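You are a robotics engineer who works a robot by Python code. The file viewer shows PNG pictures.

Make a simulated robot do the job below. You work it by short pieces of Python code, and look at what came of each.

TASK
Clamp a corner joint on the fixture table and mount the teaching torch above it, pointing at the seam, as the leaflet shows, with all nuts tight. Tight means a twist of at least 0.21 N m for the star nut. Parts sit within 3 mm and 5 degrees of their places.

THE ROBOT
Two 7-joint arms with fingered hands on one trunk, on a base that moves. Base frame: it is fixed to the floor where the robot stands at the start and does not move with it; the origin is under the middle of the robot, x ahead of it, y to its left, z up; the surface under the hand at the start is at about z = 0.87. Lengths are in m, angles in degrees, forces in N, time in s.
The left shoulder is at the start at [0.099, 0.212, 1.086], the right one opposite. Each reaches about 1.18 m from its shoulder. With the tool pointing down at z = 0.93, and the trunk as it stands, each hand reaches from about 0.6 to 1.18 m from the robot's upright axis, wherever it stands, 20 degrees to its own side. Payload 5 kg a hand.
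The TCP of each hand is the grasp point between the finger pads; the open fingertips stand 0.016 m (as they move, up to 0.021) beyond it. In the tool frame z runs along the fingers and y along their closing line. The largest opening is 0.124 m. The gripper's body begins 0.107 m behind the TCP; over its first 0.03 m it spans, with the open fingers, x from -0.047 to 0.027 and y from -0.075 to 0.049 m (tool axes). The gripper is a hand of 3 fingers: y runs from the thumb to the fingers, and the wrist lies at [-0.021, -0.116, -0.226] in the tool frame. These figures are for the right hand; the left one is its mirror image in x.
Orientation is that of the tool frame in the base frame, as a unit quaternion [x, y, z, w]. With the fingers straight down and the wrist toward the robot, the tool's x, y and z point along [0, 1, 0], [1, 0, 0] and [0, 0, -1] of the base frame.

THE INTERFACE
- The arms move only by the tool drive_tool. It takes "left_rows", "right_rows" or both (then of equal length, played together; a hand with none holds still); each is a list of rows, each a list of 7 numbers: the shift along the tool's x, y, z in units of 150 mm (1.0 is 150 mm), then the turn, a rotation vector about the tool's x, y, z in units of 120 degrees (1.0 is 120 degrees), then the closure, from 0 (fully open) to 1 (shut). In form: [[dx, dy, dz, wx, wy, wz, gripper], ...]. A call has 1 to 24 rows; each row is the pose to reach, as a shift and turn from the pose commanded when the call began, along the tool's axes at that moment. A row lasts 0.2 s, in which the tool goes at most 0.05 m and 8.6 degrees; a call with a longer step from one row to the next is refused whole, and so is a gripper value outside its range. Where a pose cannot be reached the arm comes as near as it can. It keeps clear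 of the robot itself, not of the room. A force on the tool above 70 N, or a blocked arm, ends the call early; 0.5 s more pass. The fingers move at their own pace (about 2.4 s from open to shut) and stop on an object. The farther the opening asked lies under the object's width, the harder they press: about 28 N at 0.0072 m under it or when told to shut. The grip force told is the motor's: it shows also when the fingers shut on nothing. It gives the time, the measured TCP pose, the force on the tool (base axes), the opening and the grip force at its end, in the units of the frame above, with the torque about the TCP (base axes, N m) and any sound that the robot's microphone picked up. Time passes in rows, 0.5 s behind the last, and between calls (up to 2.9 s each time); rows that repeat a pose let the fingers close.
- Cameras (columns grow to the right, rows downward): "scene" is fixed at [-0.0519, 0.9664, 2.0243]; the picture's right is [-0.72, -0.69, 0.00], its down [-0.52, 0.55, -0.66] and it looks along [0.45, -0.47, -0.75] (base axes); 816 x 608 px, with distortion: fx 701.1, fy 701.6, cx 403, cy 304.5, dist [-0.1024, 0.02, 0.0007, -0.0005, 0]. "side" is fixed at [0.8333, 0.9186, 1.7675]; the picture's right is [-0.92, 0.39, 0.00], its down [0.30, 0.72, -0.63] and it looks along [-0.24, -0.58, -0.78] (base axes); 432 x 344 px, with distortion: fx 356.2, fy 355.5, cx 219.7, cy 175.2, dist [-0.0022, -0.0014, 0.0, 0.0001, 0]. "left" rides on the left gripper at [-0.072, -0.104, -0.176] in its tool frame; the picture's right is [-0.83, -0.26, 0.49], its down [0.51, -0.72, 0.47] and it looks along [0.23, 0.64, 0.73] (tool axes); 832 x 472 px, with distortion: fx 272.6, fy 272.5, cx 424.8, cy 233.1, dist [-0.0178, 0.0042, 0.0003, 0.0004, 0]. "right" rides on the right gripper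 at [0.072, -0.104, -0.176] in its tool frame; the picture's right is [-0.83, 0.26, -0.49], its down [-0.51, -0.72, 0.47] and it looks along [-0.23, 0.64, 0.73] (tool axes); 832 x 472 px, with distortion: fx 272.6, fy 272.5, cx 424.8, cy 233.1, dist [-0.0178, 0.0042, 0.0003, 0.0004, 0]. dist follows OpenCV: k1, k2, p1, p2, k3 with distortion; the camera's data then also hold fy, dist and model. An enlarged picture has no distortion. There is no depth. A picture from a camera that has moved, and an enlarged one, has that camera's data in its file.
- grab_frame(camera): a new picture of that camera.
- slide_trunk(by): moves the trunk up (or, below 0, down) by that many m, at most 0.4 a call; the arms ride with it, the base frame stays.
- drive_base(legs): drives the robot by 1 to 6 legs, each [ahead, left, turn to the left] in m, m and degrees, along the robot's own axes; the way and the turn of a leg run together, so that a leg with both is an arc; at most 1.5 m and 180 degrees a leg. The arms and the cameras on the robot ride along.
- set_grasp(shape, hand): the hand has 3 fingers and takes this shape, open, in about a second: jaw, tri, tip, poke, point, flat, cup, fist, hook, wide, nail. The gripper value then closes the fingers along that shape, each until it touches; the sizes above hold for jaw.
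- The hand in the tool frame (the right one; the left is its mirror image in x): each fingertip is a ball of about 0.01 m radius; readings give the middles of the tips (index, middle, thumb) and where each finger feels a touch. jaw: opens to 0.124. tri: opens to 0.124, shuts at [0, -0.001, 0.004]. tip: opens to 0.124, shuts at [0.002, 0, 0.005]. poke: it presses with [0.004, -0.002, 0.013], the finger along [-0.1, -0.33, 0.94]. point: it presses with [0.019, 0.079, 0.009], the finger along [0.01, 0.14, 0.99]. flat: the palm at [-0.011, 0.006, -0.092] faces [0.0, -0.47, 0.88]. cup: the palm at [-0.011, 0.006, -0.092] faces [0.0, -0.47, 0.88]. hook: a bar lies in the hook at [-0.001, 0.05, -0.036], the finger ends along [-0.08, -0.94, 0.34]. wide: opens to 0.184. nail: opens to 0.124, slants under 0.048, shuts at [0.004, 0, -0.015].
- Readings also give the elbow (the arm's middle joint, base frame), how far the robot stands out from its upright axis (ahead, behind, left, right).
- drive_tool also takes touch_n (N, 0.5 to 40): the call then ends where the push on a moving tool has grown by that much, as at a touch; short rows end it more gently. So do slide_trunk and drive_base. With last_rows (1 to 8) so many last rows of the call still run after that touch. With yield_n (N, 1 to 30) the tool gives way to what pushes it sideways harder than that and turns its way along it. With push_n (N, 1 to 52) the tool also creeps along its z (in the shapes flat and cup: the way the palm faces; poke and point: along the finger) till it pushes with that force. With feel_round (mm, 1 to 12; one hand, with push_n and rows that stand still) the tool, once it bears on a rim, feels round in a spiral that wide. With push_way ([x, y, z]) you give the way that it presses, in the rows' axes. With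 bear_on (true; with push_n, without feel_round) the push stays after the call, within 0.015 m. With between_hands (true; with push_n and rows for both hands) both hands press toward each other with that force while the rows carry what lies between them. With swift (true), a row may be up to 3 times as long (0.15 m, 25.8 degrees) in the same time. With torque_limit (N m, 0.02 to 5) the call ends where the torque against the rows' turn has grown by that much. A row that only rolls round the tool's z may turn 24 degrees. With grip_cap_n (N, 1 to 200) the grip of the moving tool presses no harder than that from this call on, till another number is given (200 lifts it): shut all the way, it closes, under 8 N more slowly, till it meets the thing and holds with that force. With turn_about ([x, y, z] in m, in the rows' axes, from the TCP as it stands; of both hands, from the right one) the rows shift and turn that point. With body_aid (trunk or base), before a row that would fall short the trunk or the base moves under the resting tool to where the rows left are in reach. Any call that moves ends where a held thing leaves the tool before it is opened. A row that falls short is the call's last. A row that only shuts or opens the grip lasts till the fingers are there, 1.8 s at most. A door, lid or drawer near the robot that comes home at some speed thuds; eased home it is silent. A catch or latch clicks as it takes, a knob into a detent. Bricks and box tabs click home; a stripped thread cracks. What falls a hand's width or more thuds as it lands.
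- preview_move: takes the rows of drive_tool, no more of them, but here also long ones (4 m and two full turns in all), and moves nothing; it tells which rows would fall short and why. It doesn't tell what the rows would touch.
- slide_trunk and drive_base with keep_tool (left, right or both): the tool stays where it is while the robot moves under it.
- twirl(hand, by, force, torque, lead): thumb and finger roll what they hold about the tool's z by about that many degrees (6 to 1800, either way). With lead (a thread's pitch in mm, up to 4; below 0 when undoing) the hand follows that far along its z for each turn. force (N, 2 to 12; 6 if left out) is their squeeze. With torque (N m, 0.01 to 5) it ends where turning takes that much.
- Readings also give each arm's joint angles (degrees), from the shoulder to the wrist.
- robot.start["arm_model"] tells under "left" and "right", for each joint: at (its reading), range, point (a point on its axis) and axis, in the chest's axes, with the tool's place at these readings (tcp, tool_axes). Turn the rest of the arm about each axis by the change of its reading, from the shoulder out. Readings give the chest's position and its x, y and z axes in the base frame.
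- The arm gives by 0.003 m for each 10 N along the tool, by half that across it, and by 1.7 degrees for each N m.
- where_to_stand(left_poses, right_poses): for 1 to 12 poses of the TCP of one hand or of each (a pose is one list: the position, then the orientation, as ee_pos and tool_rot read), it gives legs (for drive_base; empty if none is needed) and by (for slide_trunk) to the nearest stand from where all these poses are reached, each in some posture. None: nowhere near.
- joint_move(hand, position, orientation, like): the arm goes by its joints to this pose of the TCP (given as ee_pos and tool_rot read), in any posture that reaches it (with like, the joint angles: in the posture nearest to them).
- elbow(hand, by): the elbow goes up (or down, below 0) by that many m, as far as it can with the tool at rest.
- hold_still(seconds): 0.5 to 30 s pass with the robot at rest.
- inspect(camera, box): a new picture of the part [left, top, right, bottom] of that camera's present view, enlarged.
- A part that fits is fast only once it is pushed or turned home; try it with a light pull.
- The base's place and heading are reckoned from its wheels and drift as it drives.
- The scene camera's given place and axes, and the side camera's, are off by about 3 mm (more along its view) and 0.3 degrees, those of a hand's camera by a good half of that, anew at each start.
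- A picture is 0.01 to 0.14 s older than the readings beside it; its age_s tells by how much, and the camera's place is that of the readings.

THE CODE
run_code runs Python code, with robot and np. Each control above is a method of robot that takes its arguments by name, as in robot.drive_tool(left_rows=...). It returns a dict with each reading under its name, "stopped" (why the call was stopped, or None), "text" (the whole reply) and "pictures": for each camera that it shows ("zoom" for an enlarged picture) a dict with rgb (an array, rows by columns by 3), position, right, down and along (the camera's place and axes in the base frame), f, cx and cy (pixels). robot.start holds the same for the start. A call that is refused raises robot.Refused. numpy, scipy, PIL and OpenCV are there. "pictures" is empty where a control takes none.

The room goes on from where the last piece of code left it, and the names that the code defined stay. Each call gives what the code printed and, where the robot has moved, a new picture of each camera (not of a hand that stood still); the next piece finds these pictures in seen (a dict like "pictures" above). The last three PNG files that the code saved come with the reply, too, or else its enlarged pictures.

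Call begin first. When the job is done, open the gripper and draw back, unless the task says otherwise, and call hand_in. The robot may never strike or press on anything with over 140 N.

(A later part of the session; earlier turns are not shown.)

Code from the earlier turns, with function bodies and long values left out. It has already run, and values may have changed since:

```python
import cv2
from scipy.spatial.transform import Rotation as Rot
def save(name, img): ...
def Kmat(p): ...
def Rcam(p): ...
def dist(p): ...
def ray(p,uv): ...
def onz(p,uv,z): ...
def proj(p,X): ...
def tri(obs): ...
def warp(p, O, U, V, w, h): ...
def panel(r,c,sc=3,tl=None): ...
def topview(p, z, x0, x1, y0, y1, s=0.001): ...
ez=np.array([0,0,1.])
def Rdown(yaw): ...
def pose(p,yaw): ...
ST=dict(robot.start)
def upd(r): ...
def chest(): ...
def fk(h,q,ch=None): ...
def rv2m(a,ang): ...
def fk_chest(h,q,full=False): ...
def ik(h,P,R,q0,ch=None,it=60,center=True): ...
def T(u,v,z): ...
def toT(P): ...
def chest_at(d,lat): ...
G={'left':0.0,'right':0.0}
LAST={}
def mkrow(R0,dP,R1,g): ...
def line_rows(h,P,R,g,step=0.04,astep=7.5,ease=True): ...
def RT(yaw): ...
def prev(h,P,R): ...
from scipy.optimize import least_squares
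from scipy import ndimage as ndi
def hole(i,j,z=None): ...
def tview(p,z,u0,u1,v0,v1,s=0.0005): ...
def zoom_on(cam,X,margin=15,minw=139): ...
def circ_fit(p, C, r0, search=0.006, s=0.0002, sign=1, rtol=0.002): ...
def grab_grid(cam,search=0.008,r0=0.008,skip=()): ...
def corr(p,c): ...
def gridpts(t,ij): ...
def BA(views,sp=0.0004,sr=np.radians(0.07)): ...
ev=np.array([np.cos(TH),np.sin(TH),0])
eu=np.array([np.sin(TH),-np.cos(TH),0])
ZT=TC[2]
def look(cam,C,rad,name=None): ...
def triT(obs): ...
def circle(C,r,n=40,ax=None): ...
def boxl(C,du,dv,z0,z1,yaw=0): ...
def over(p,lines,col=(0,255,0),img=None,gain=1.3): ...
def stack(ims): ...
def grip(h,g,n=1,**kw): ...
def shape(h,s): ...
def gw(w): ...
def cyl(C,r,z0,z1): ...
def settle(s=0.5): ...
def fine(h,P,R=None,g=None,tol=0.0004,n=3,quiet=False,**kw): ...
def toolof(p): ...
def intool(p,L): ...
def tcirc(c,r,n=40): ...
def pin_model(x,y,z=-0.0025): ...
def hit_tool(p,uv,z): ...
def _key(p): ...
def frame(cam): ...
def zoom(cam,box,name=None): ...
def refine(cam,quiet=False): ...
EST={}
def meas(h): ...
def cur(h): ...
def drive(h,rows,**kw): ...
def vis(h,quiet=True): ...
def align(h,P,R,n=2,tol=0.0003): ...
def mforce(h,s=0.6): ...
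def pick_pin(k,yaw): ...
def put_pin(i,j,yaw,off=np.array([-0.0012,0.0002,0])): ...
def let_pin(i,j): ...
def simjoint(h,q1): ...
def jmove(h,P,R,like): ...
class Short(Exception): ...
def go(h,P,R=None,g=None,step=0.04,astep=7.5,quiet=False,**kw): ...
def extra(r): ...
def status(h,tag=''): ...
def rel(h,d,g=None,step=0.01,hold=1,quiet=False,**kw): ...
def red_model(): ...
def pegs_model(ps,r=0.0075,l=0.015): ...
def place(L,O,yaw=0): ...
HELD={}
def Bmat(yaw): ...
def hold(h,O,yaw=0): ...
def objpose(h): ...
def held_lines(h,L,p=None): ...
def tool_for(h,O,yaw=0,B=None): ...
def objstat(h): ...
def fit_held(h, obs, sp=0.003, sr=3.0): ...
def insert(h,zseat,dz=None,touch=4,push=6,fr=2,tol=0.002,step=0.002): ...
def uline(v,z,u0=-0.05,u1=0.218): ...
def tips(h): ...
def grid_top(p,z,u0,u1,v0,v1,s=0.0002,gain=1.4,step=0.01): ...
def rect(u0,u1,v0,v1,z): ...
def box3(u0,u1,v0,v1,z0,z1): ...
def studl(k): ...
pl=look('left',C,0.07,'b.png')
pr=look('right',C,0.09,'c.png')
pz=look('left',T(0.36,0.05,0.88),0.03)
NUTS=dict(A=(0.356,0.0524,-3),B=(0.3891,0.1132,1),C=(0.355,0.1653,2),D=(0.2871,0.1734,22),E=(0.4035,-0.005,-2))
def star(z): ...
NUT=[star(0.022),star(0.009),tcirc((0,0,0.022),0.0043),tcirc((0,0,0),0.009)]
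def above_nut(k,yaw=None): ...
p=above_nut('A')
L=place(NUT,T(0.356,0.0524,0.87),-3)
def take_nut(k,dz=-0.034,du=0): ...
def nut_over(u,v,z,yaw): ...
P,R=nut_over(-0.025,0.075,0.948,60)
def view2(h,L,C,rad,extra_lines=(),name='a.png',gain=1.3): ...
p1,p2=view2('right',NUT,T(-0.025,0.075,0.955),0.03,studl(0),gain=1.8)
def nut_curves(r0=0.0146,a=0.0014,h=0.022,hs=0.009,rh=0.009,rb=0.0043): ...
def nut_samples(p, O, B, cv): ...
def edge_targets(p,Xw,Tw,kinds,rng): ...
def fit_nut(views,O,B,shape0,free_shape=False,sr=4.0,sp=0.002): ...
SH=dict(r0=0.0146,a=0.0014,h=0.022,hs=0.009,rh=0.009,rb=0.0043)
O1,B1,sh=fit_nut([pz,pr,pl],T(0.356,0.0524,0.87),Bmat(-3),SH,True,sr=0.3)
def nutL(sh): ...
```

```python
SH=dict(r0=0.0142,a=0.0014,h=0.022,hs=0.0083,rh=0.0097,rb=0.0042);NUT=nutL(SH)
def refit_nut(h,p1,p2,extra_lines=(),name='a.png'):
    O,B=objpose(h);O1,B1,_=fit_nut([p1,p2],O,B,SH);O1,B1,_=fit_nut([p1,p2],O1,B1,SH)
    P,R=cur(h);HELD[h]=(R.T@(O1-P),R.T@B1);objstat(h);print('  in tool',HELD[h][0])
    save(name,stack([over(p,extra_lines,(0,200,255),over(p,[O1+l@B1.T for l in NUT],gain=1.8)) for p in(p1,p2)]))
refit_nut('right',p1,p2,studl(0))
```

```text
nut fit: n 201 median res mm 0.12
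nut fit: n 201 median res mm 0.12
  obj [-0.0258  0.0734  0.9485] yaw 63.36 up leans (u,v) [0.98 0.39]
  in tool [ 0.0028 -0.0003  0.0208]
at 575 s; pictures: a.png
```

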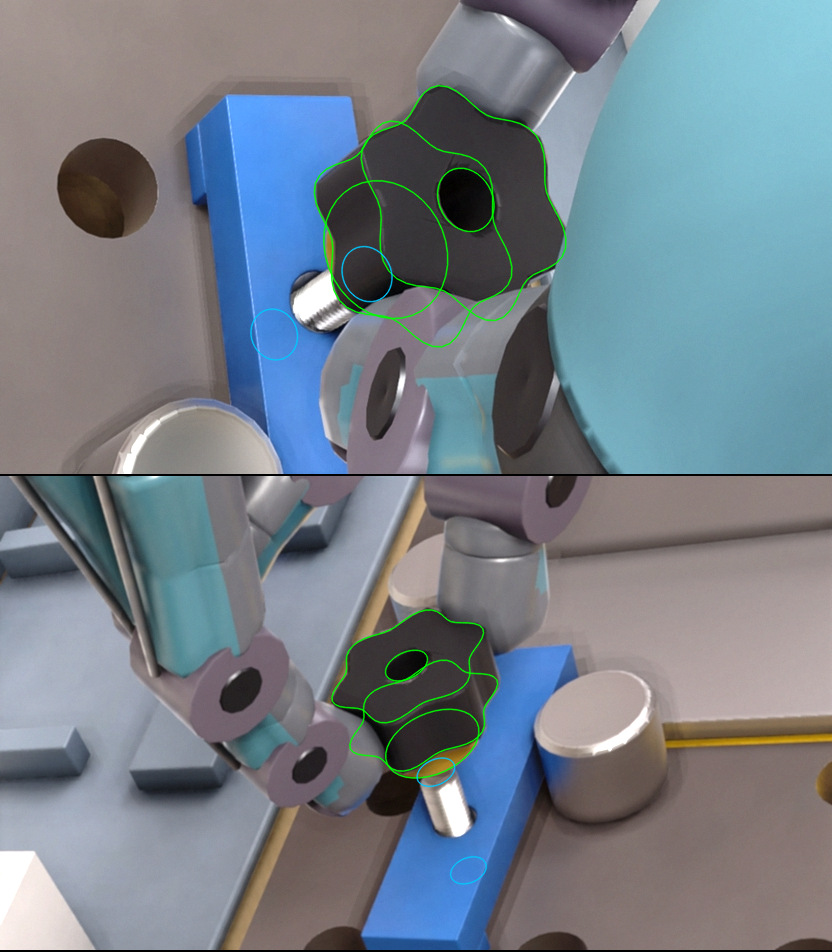

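```python
P,R=nut_over(-0.025,0.075,0.943,80);align('right',P,R);objstat('right')
r=rel('right',(0,0,-0.012),step=0.001,touch_n=2.5);vis('right');objstat('right');print(mforce('right'))
p1,p2=view2('right',NUT,T(-0.025,0.075,0.945),0.03,studl(0),gain=1.8)
refit_nut('right',p1,p2,studl(0))
```

```text
aligned right T [-0.0253  0.0773  0.9636] yaw 79.8 tilt [0.9 0.8] F [-0.3  0.7 -1.4] M [-0.05  0.01  0.04] w 0.0242 gf 12.4 
  obj [-0.0252  0.0747  0.9428] yaw 83.23 up leans (u,v) [-0.08 -0.17]
 right T [-0.0252  0.0773  0.9516] yaw 79.8 tilt [0.9 0.9] F [ 0.7 -0.3 -0.5] M [-0.02  0.   -0.01] w 0.0243 gf 12.0 
  obj [-0.0249  0.0753  0.9312] yaw 83.10 up leans (u,v) [-0.16 -0.26]
[-0.0283 -0.199   0.    ]
nut fit: n 180 median res mm 0.13
nut fit: n 180 median res mm 0.12
  obj [-0.025   0.0748  0.9312] yaw 81.45 up leans (u,v) [-0.03 -0.  ]
  in tool [ 0.0034 -0.0003  0.0209]
at 580 s; pictures: scene, right, side, a.png
```

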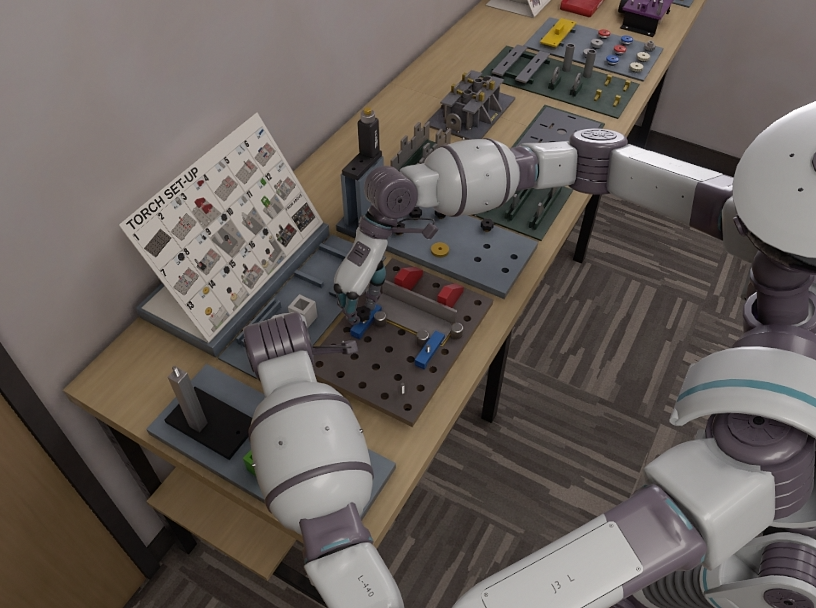

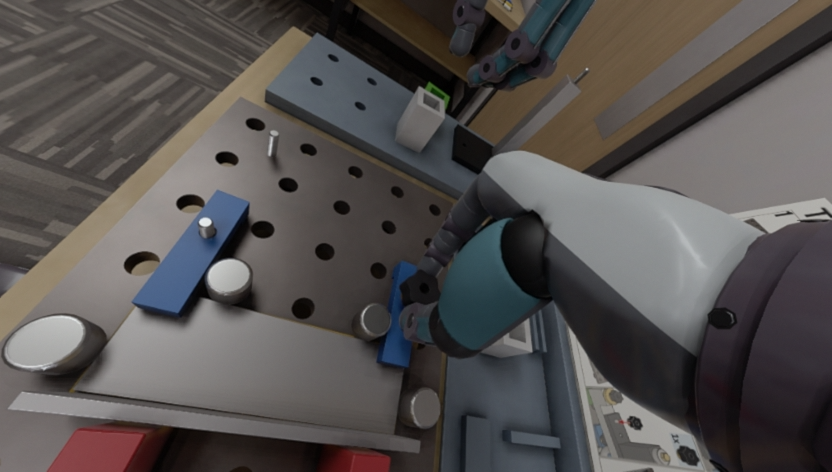

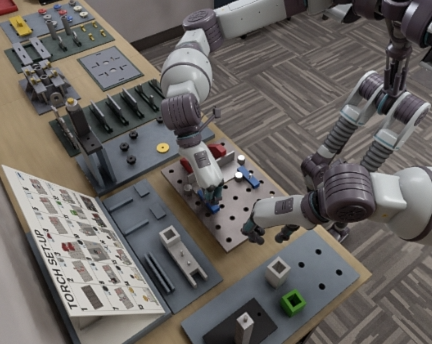

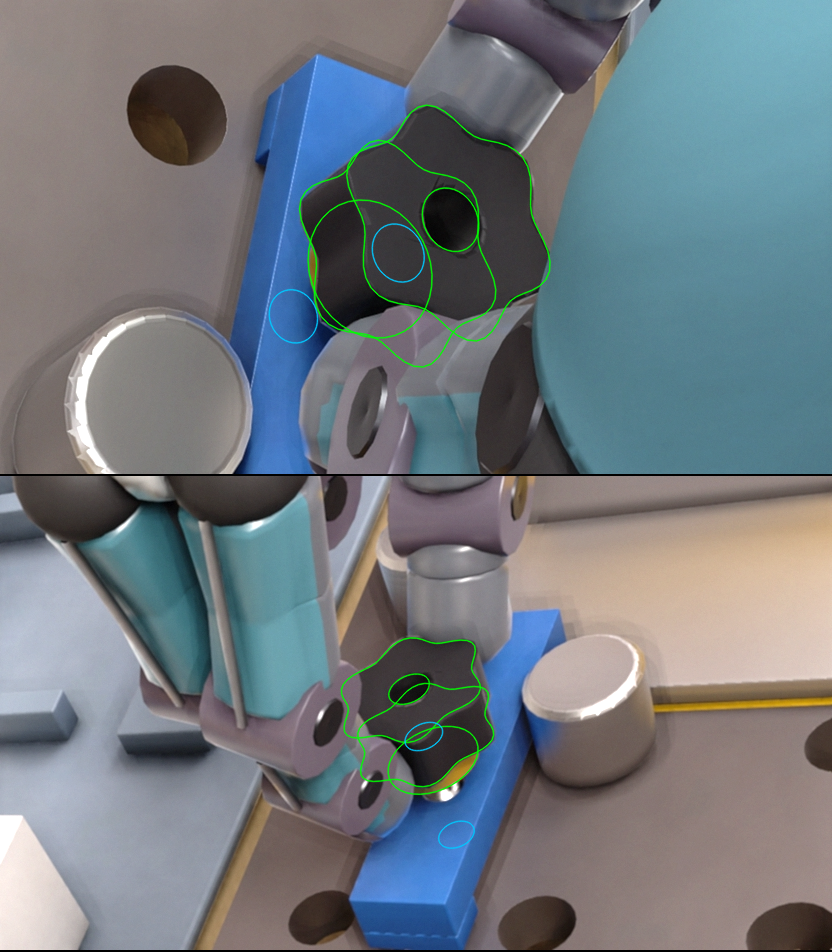

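```python
r=rel('right',(0,0,-0.004),step=0.0005,touch_n=2.5);vis('right');objstat('right');print(mforce('right'))
def wrist_turn(h,deg,centre,astep=6,**kw):
    # clockwise from above by deg about vertical through centre
    P0,R0=cur(h);n=int(np.ceil(abs(deg)/astep));rows=[];dz=kw.pop('dz',0)
    for k in range(1,n+1):
        Q=Rot.from_rotvec(-ez*np.radians(deg*k/n)).as_matrix();c=np.r_[centre[:2],P0[2]]
        rows.append(mkrow(R0,c+Q@(P0-c)-P0+ez*dz*k/n,Q@R0,G[h]))
    r=drive(h,rows+rows[-1:],**kw);extra(r);status(h);return r
print(robot.preview_move(right_rows=[mkrow(cur('right')[1],np.zeros(3),RT(80-k*10),1) for k in range(1,12)])['text'])
```

```text
right T [-0.0245  0.0775  0.9472] yaw 79.7 tilt [0.9 1. ] F [-1.8  1.3 -0.6] M [ 0.    0.09 -0.03] w 0.0241 gf 12.4 STOP: stopped in row 8 (right hand): the force on the tool changed by as much as was asked; the comma
  obj [-0.0254  0.0743  0.9275] yaw 81.42 up leans (u,v) [ 0.06 -0.02]
[-1.7878  1.2319 -0.14  ]
every row is in reach
right fingertips at the last pose, as now bent (base frame): [[0.662, 0.365, 0.943], [0.635, 0.357, 1.019], [0.618, 0.375, 0.945]]
at 583 s; pictures: scene, right, side, 1088_zoom.png
```

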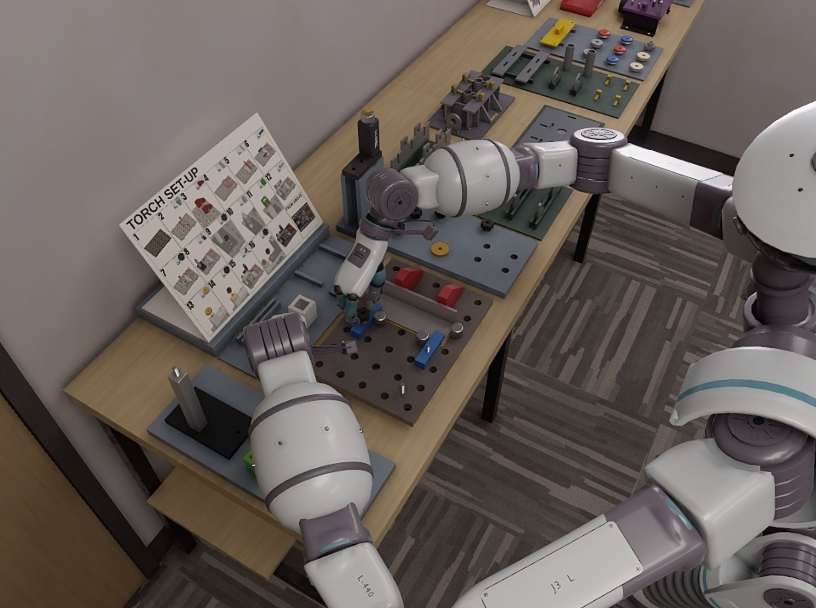

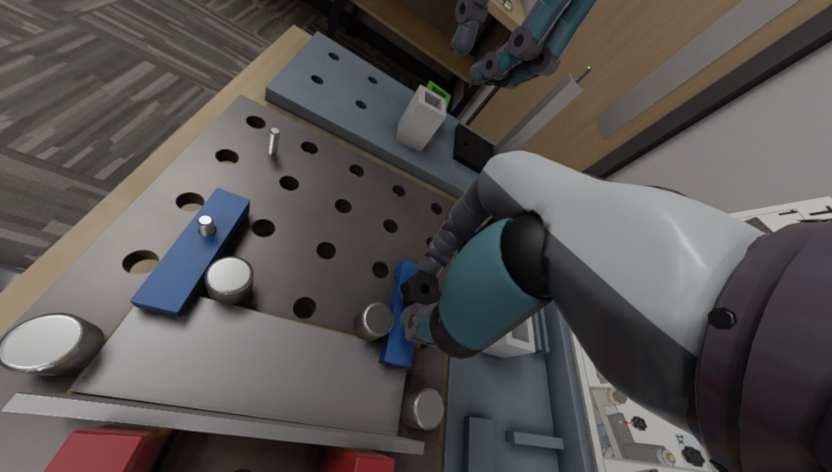

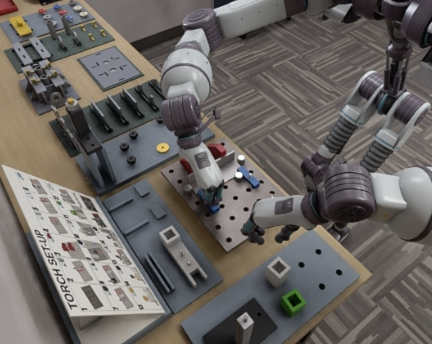

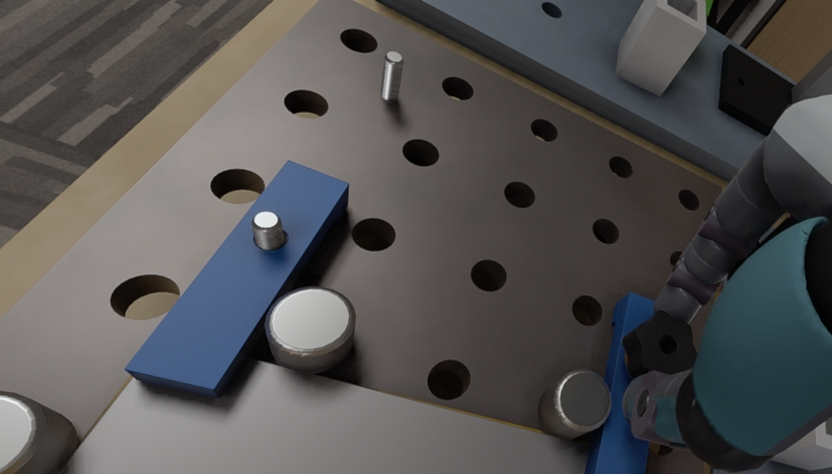

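```python
p1,p2=view2('right',NUT,T(-0.025,0.075,0.94),0.03,studl(0),gain=1.8)
refit_nut('right',p1,p2,studl(0))
r=rel('right',(0,0,-0.001),step=0.0005);vis('right');objstat('right');print(mforce('right'))
p1,p2=view2('right',NUT,T(-0.025,0.075,0.94),0.03,studl(0),gain=1.8)
refit_nut('right',p1,p2,studl(0))
```

```text
nut fit: n 180 median res mm 0.13
nut fit: n 181 median res mm 0.13
  obj [-0.0259  0.0745  0.9276] yaw 82.35 up leans (u,v) [1.55 0.57]
  in tool [0.0033 0.0002 0.0208]
 right T [-0.0254  0.0773  0.9474] yaw 79.7 tilt [0.9 1. ] F [-1.9  1.   1.6] M [-0.01  0.05  0.01] w 0.0243 gf 12.0 
  obj [-0.026   0.0746  0.9273] yaw 82.34 up leans (u,v) [1.57 0.56]
[-1.2402  1.3652  1.83  ]
nut fit: n 180 median res mm 0.14
nut fit: n 180 median res mm 0.15
  obj [-0.0258  0.0745  0.9276] yaw 82.43 up leans (u,v) [1.6  0.43]
  in tool [0.0032 0.     0.0205]
at 584 s; pictures: scene, side, a.png
```

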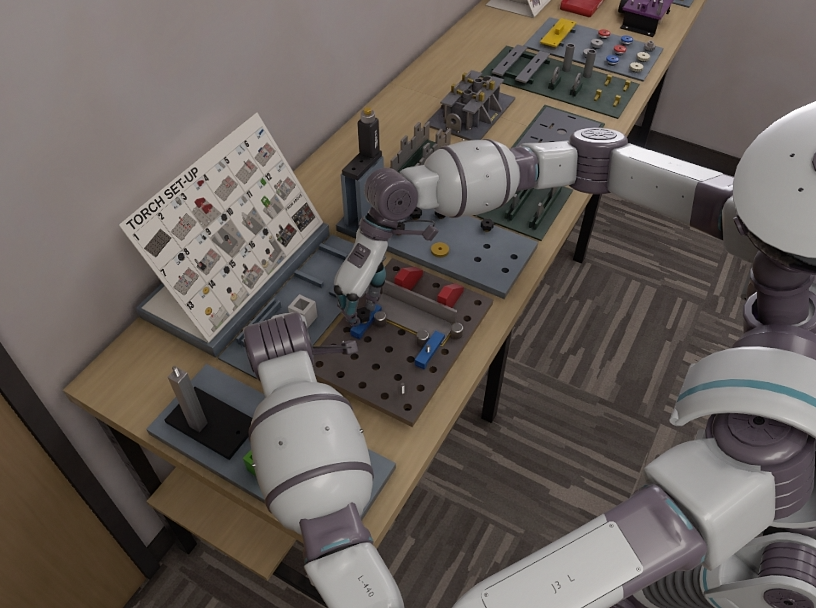

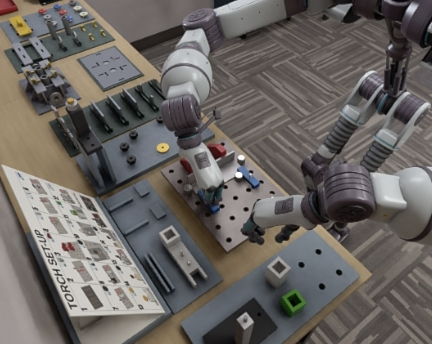

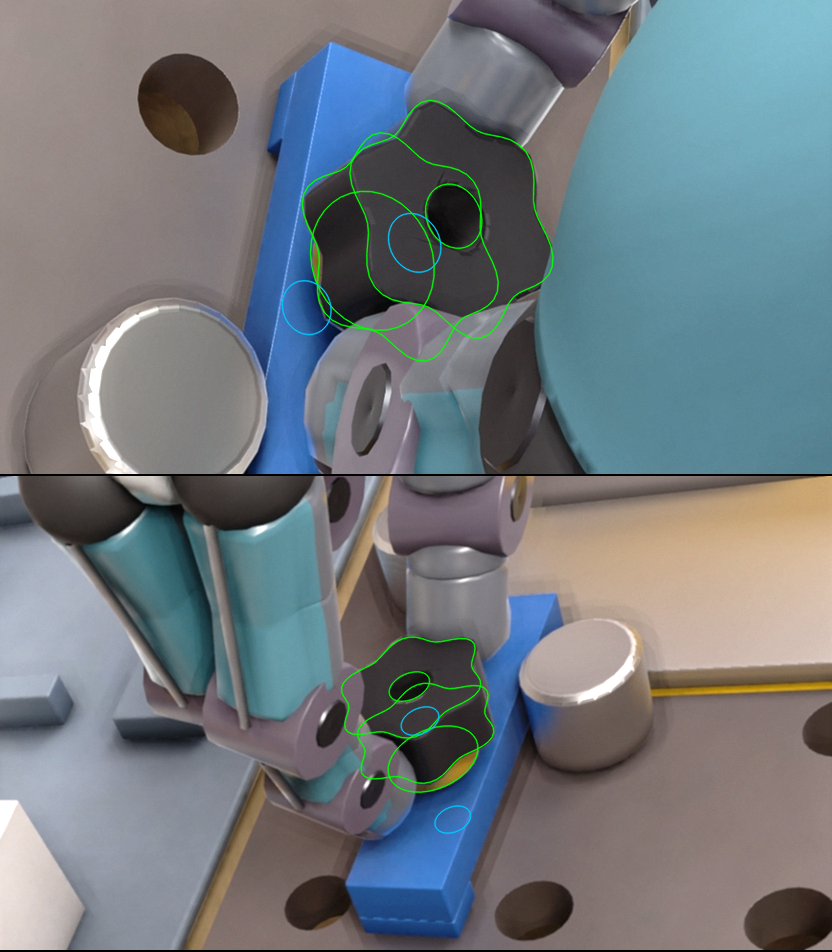

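```python
rel('right',(-0.0004,0.0004,0),quiet=True)
r=wrist_turn('right',100,T(-0.025,0.075,0),astep=5,dz=-0.0003,torque_limit=0.2)
vis('right');objstat('right');print(mforce('right'),ST['right_joint angles'])
p1,p2=view2('right',NUT,T(-0.025,0.075,0.94),0.03,studl(0),gain=1.8)
refit_nut('right',p1,p2,studl(0))
```

```text
right T [-0.0216  0.0752  0.9476] yaw -20.3 tilt [ 0.7 -1.2] F [-4.2  0.6 -0.1] M [-0.    0.03  0.06] w 0.0243 gf 12.5 
  obj [-0.0239  0.0759  0.9271] yaw -17.51 up leans (u,v) [ 0.14 -1.27]
[-3.34    0.0686  0.14  ] [89.5, 22.5, -74.2, 99.2, 33.3, -99.8, 85.4]
nut fit: n 199 median res mm 0.12
nut fit: n 198 median res mm 0.12
  obj [-0.025   0.0752  0.9263] yaw -15.84 up leans (u,v) [ 1.52 -0.08]
  in tool [ 0.004  -0.001   0.0213]
at 590 s; pictures: scene, right, side, a.png
```

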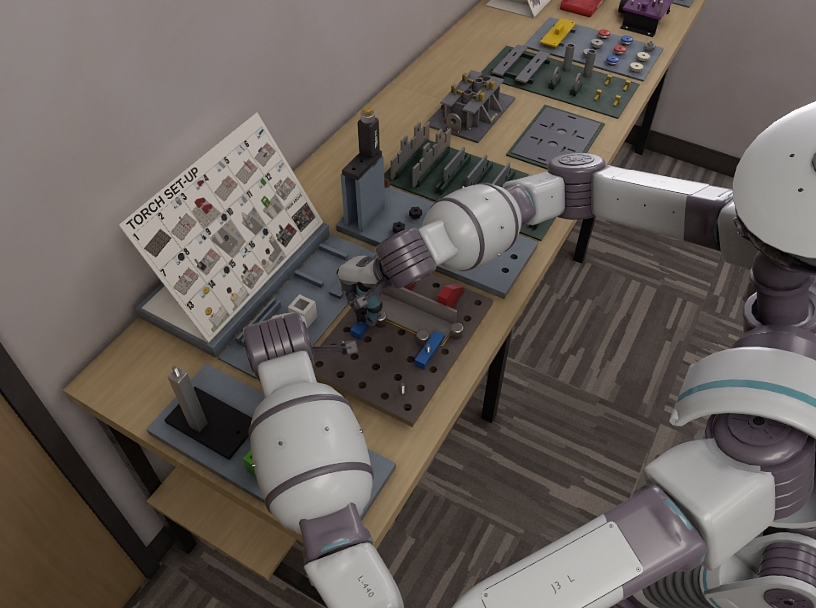

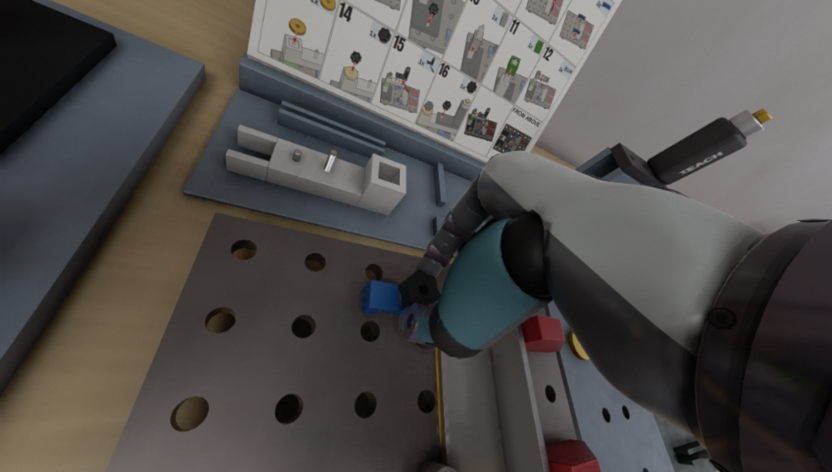

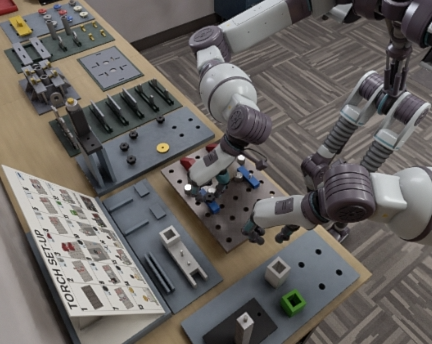

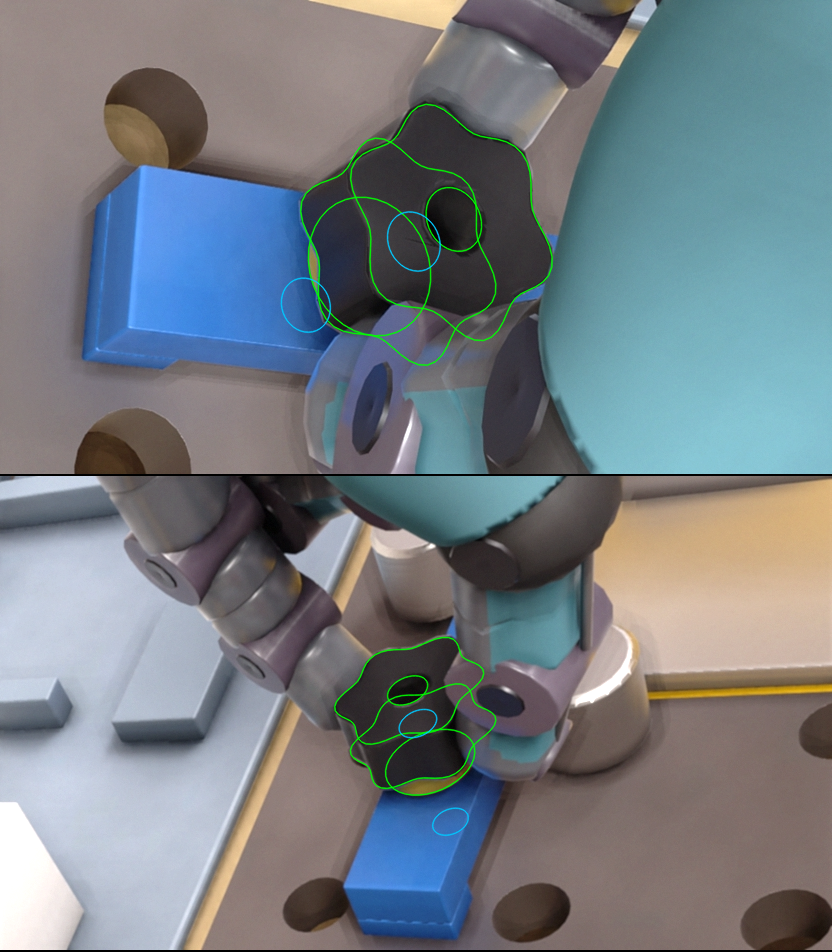

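```python
R=RT(-20);go('right',T(-0.025,0.075,0.947)-R@np.array([0.002,-0.0004,0]),R,step=0.001);print(mforce('right'))
def twirl(h,**kw):
    r=upd(robot.twirl(hand=h,**kw));EST.pop(h,None);G[h]=gw(ST[h+'_grip_width']);LAST['r']=r
    known=('clock','left_ee','right_ee','left_tool','right_tool','left_wrist','right_wrist','left_ft','right_ft','left_grip_w','right_grip_w','left_grasp','right_grasp','left_shape','right_shape','left_fingertips','right_fingertips','left_joint','right_joint','left_elbow','right_elbow','trunk travel','robot x','stands out','chest ','left joints allow','right joints allow')
    print('   >>',' | '.join(l for l in r['text'].split('\n') if not l.startswith(known)));status(h);return r
def nut_at(u,v,z,yaw,name='a.png',rad=0.03):
    vis('right');vis('left');C=T(u,v,z+0.012);p1=look('right',C,rad);p2=look('left',C,rad)
    best=None
    for a in(yaw,yaw+20,yaw+40):
        import io,contextlib
        buf=io.StringIO()
        with contextlib.redirect_stdout(buf):
            O1,B1,_=fit_nut([p1,p2],T(u,v,z),Bmat(a),SH,sr=10);O1,B1,_=fit_nut([p1,p2],O1,B1,SH)
        m=float(buf.getvalue().split()[-1])
        if best is None or m<best[0]:best=(m,O1,B1)
    m,O1,B1=best;Bt=Bmat(0).T@B1
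    print('nut at',toT(O1),'yaw %.1f'%(np.degrees(np.arctan2(Bt[1,0],Bt[0,0]))%60),'lean',np.round(np.degrees(Bt[:2,2]),1),'res',m)
    save(name,stack([over(p,[O1+l@B1.T for l in NUT],gain=1.8) for p in(p1,p2)]))
    return toT(O1),np.degrees(np.arctan2(Bt[1,0],Bt[0,0]))%60
r=twirl('right',by=360,force=8,torque=0.15,lead=1.25)
nut_at(-0.025,0.075,0.9255,0)
```

```text
right T [-0.023   0.0747  0.947 ] yaw -20.0 tilt [-0.  0.] F [-2.1  2.3  1.4] M [ 0.    0.   -0.01] w 0.0251 gf 11.6 
[-1.2504  2.0782  1.76  ]
   >> fingers rolled: 363.0 | strokes: 10
 right T [-0.0224  0.0747  0.9443] yaw -20.0 tilt [0.  0.2] F [-0.  -0.6  0. ] M [-0.02 -0.01  0.02] w 0.0246 gf 0.1 
nut at [-0.0266  0.0737  0.9268] yaw 17.1 lean [0.8 0.7] res 0.09
at 611 s; pictures: scene, right, side, a.png
```

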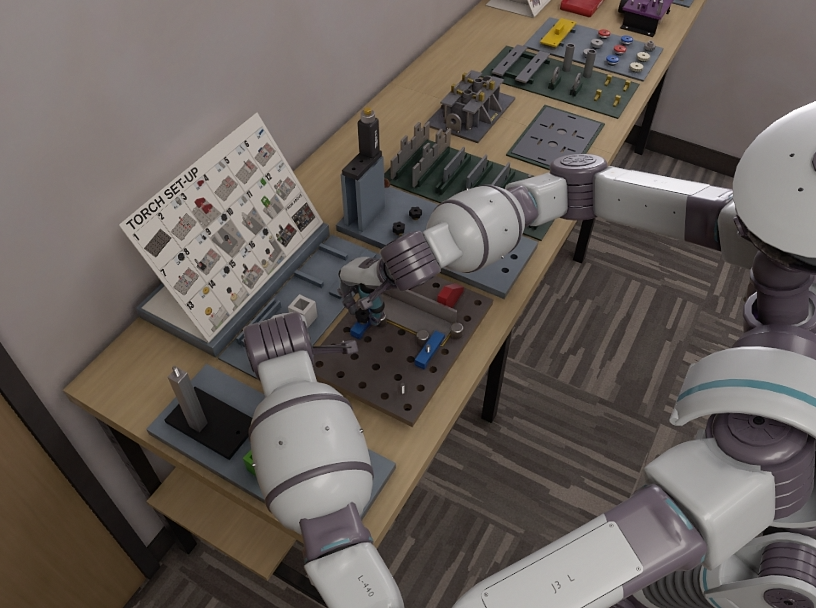

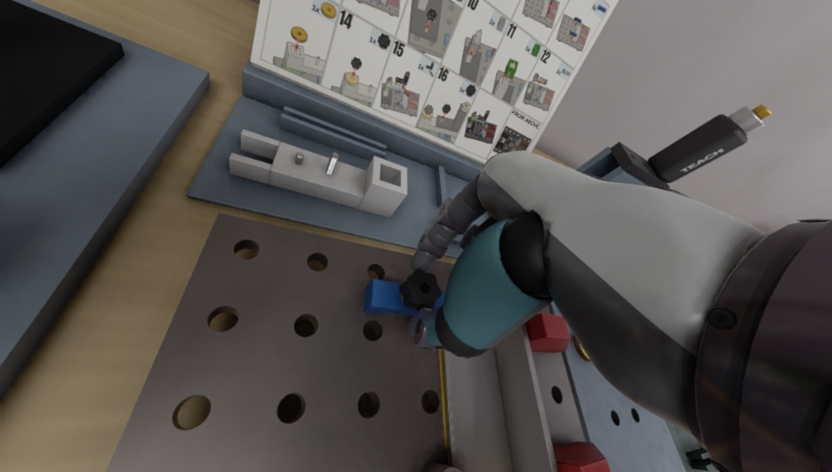

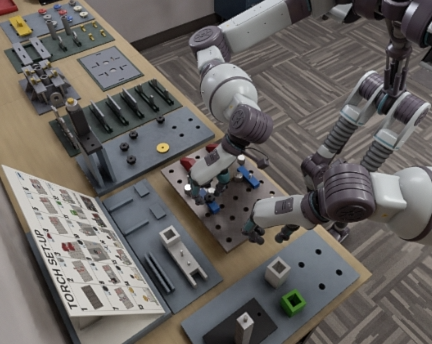

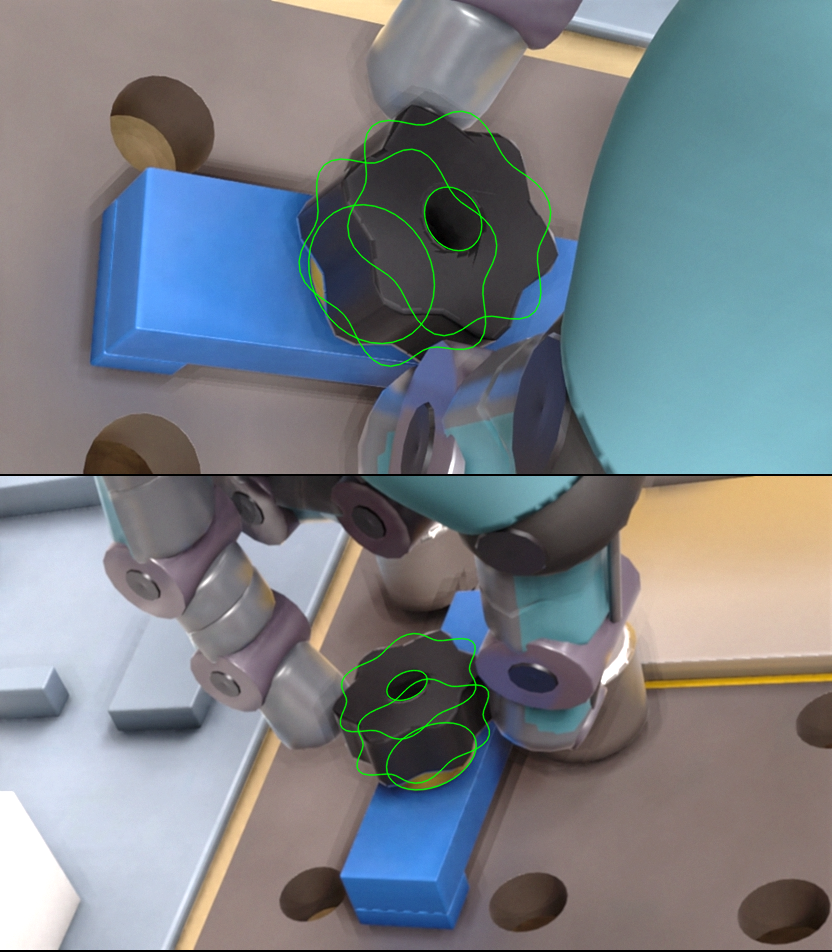

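```python
import io,contextlib
def nut_score(views,O,B):
    cv=nut_curves(**SH);sc=[]
    for p in views:
        S=[s for s in nut_samples(p,O,B,cv) if s[0] in('top','bot')];Xw=O+np.array([cv[k][0][i] for k,i in S])@B.T;Tw=np.array([cv[k][1][i] for k,i in S])@B.T
        mpp=np.linalg.norm(O-p['position'])/p['f']
        sc+=[min(e[2],0.25) for e in edge_targets(p,Xw,Tw,[k for k,i in S],max(1.0,0.00025/mpp))]
    return np.mean(sc)
def nut_at(u,v,z,name='a.png',rad=0.03,cams=('right','left')):
    for c in cams:vis(c)
    C=T(u,v,z+0.012);ps=[look(c,C,rad) for c in cams]
    best=None
    for a in(0,15,30,45):
        with contextlib.redirect_stdout(io.StringIO()):
            O1,B1,_=fit_nut(ps,T(u,v,z),Bmat(a),SH,sr=10);O1,B1,_=fit_nut(ps,O1,B1,SH)
        m=nut_score(ps,O1,B1)
        if best is None or m>best[0]:best=(m,O1,B1)
    m,O1,B1=best;Bt=Bmat(0).T@B1
    print('nut at',toT(O1),'yaw %.1f'%(np.degrees(np.arctan2(Bt[1,0],Bt[0,0]))%60),'lean',np.round(np.degrees(Bt[:2,2]),1),'score %.2f'%m)
    if name:save(name,stack([over(p,[O1+l@B1.T for l in NUT],gain=1.8) for p in ps]))
    return toT(O1),np.degrees(np.arctan2(Bt[1,0],Bt[0,0]))%60
nut_at(-0.025,0.075,0.9255);print(ST['right_fingertips'])
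```

```text
nut at [-0.025   0.0751  0.9247] yaw 50.7 lean [1.  0.2] score 0.23
[[0.0098, 0.0246, 0.0057], [-0.0124, -0.0032, -0.0616], [-0.0085, -0.0249, 0.0043]]
at 611 s; pictures: a.png
```

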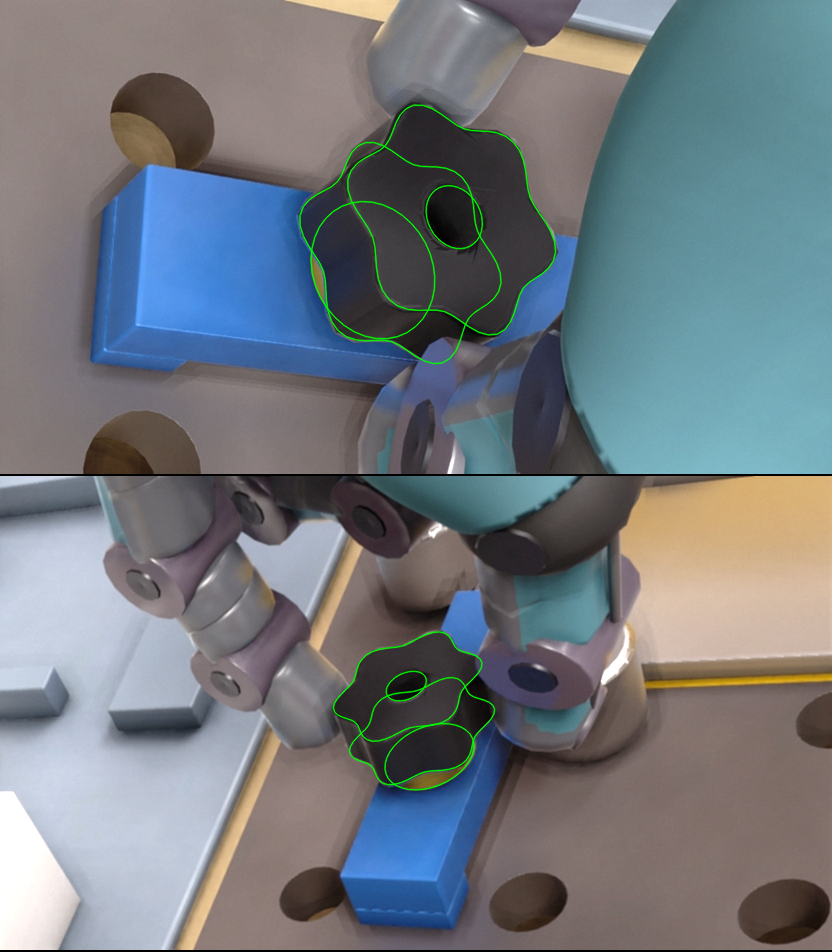

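```python
r=twirl('right',by=720,force=8,torque=0.3,lead=1.25)
nut_at(-0.025,0.075,0.9245);print(ST['right_fingertips'])
```

```text
>> left_mean force: [-0.17, -0.11, -0.02] | right_mean force: [-1.69, 1.72, 0.01] | fingers rolled: 526.0 | strokes: 11 | stopped: the grip shut on nothing
 right T [-0.0465  0.0855  0.9417] yaw -1.0 tilt [-0.7 -0.1] F [-0.6 -1.9 -0.5] M [ 0.01  0.01 -0.06] w 0.0000 gf 9.3 STOP: the grip shut on nothing
nut at [-0.0245  0.0754  0.9223] yaw 11.0 lean [0.3 0.2] score 0.07
[[0.0049, 0.0048, 0.0054], [-0.0121, -0.0035, -0.0703], [0.0028, -0.0103, 0.0041]]
at 663 s; pictures: scene, right, side, a.png
```

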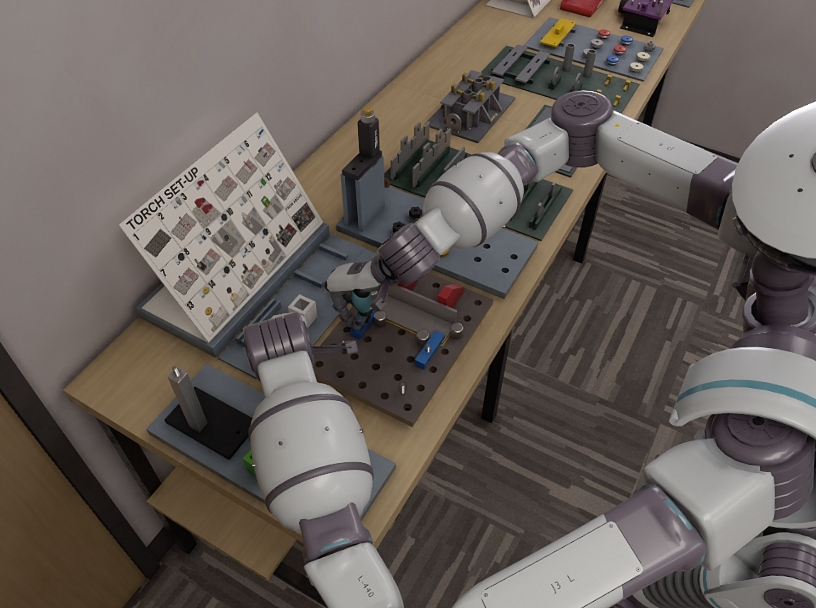

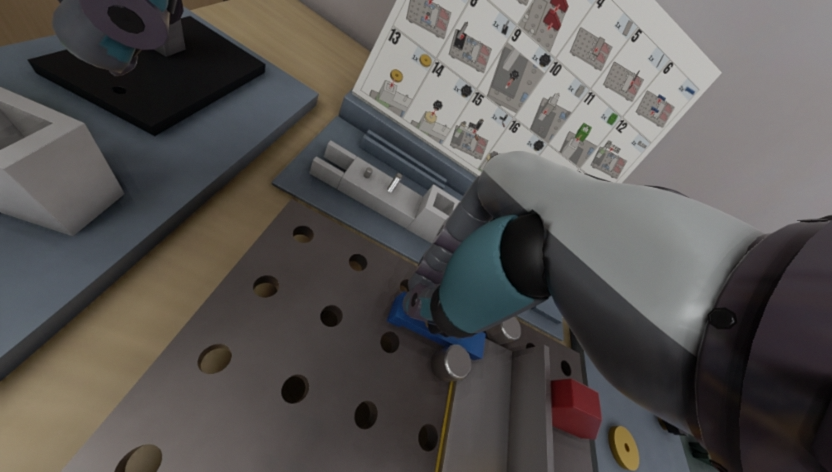

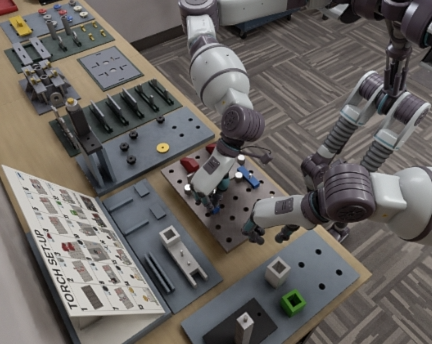

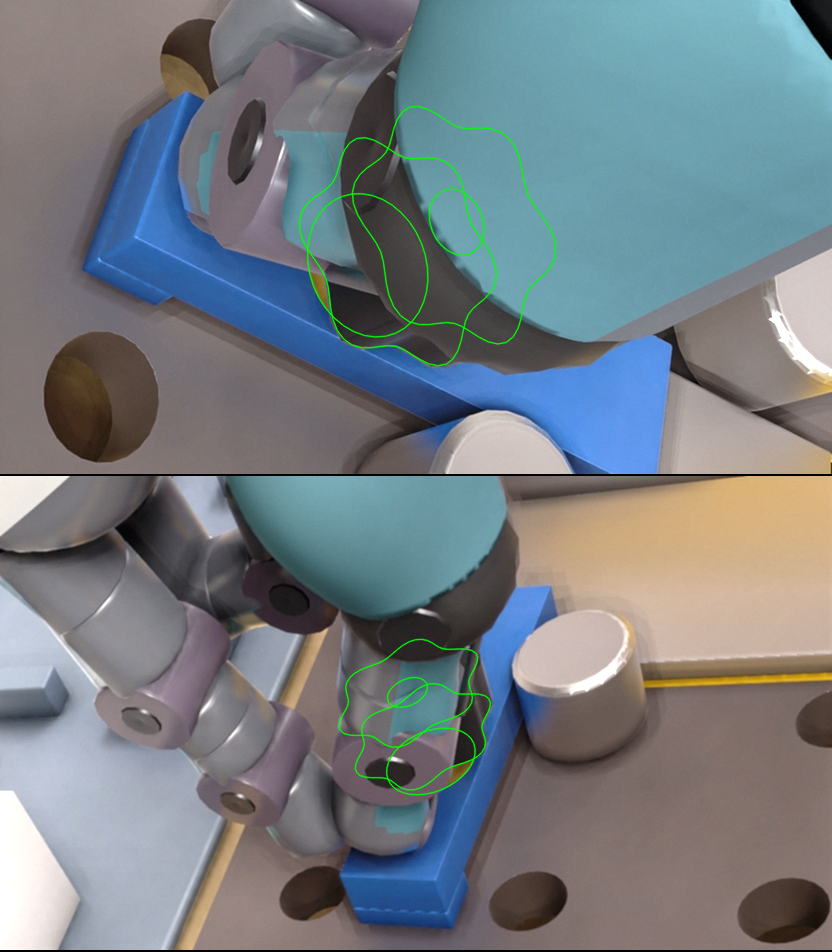

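```python
print(LAST['r']['text'])
rel('right',(-0.003,0,0),step=0.003,g=1.0,quiet=True)
rel('right',(0,0,0.06),step=0.01,g=1.0)
go('right',T(0.06,0.07,1.02),20,g=gw(0.04))
nut_at(-0.025,0.075,0.924)
p=look('right',T(0.0,0.03,0.925),0.1)
save('b.png',grid_top(p,ZT+0.019,-0.08,0.1,-0.11,0.12,s=0.00025))
print(ST['right_joint angles'])
```

```text
clock: 662.9
left_ee_pos: [0.5688, 0.5846, 1.0301]
left_tool_rot: [0.87, 0.493, -0.001, 0.0]
left_wrist_force: [0.7, 0.2, 1.1]
left_mean force: [-0.17, -0.11, -0.02]
left_ft_torque: [-0.02, 0.01, -0.02]
left_grip_width: 0.0235
left_grasp_force: 0.0
left_shape: tri
left_fingertips: [[-0.0128, 0.0213, 0.0053], [0.0115, 0.0211, 0.0049], [0.0, -0.0219, 0.0032]]
left_joint angles: [90.2, 58.8, -64.1, 102.7, 82.9, -61.8, -4.5]
left_elbow: [0.0781, 0.83, 1.1965]
right_ee_pos: [0.6436, 0.392, 0.9417]
right_tool_rot: [0.624, 0.781, 0.003, -0.005]
right_wrist_force: [-2.0, 0.1, -0.5]
right_mean force: [-1.69, 1.72, 0.01]
right_ft_torque: [0.01, -0.01, -0.06]
right_grip_width: 0.0
right_grasp_force: 9.3
right_shape: tip
right_fingertips: [[0.0049, 0.0048, 0.0054], [-0.0121, -0.0035, -0.0703], [0.0028, -0.0103, 0.0041]]
right_joint angles: [106.3, 25.8, -96.1, 99.6, 45.7, -74.6, 83.3]
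right_elbow: [0.4878, -0.0936, 1.2331]
trunk travel left (down, up): [-0.476, 0.087]
robot x, y, heading: [-0.0954, 0.1681, 13.5]
stands out: [0.824, 0.26, 0.695, 0.464]
chest position: [-0.0526, 0.1764, 1.2942]
chest axes: [[0.8962, 0.2167, -0.3871], [-0.2351, 0.972, -0.0001], [0.3762, 0.0911, 0.9221]]
fingers rolled: 526.0
strokes: 11
stopped: the grip shut on nothing
 right T [-0.0494  0.0859  1.0021] yaw -1.1 tilt [-0.5  0. ] F [-0.6  0.1  0.1] M [ 0.03  0.02 -0.02] w 0.0000 gf 12.1 
 right T [0.0597 0.07   1.02  ] yaw 20.1 tilt [-0.2  0. ] F [-1.2 -0.3  0.3] M [ 0.   -0.02  0.03] w 0.0408 gf 0.0 
nut at [-0.0253  0.0752  0.9232] yaw 10.8 lean [ 1.7 -0.3] score 0.20
[111.4, 42.5, -93.3, 107.9, 58.7, -61.3, 53.7]
at 667 s; pictures: scene, right, side, a.png, b.png
```

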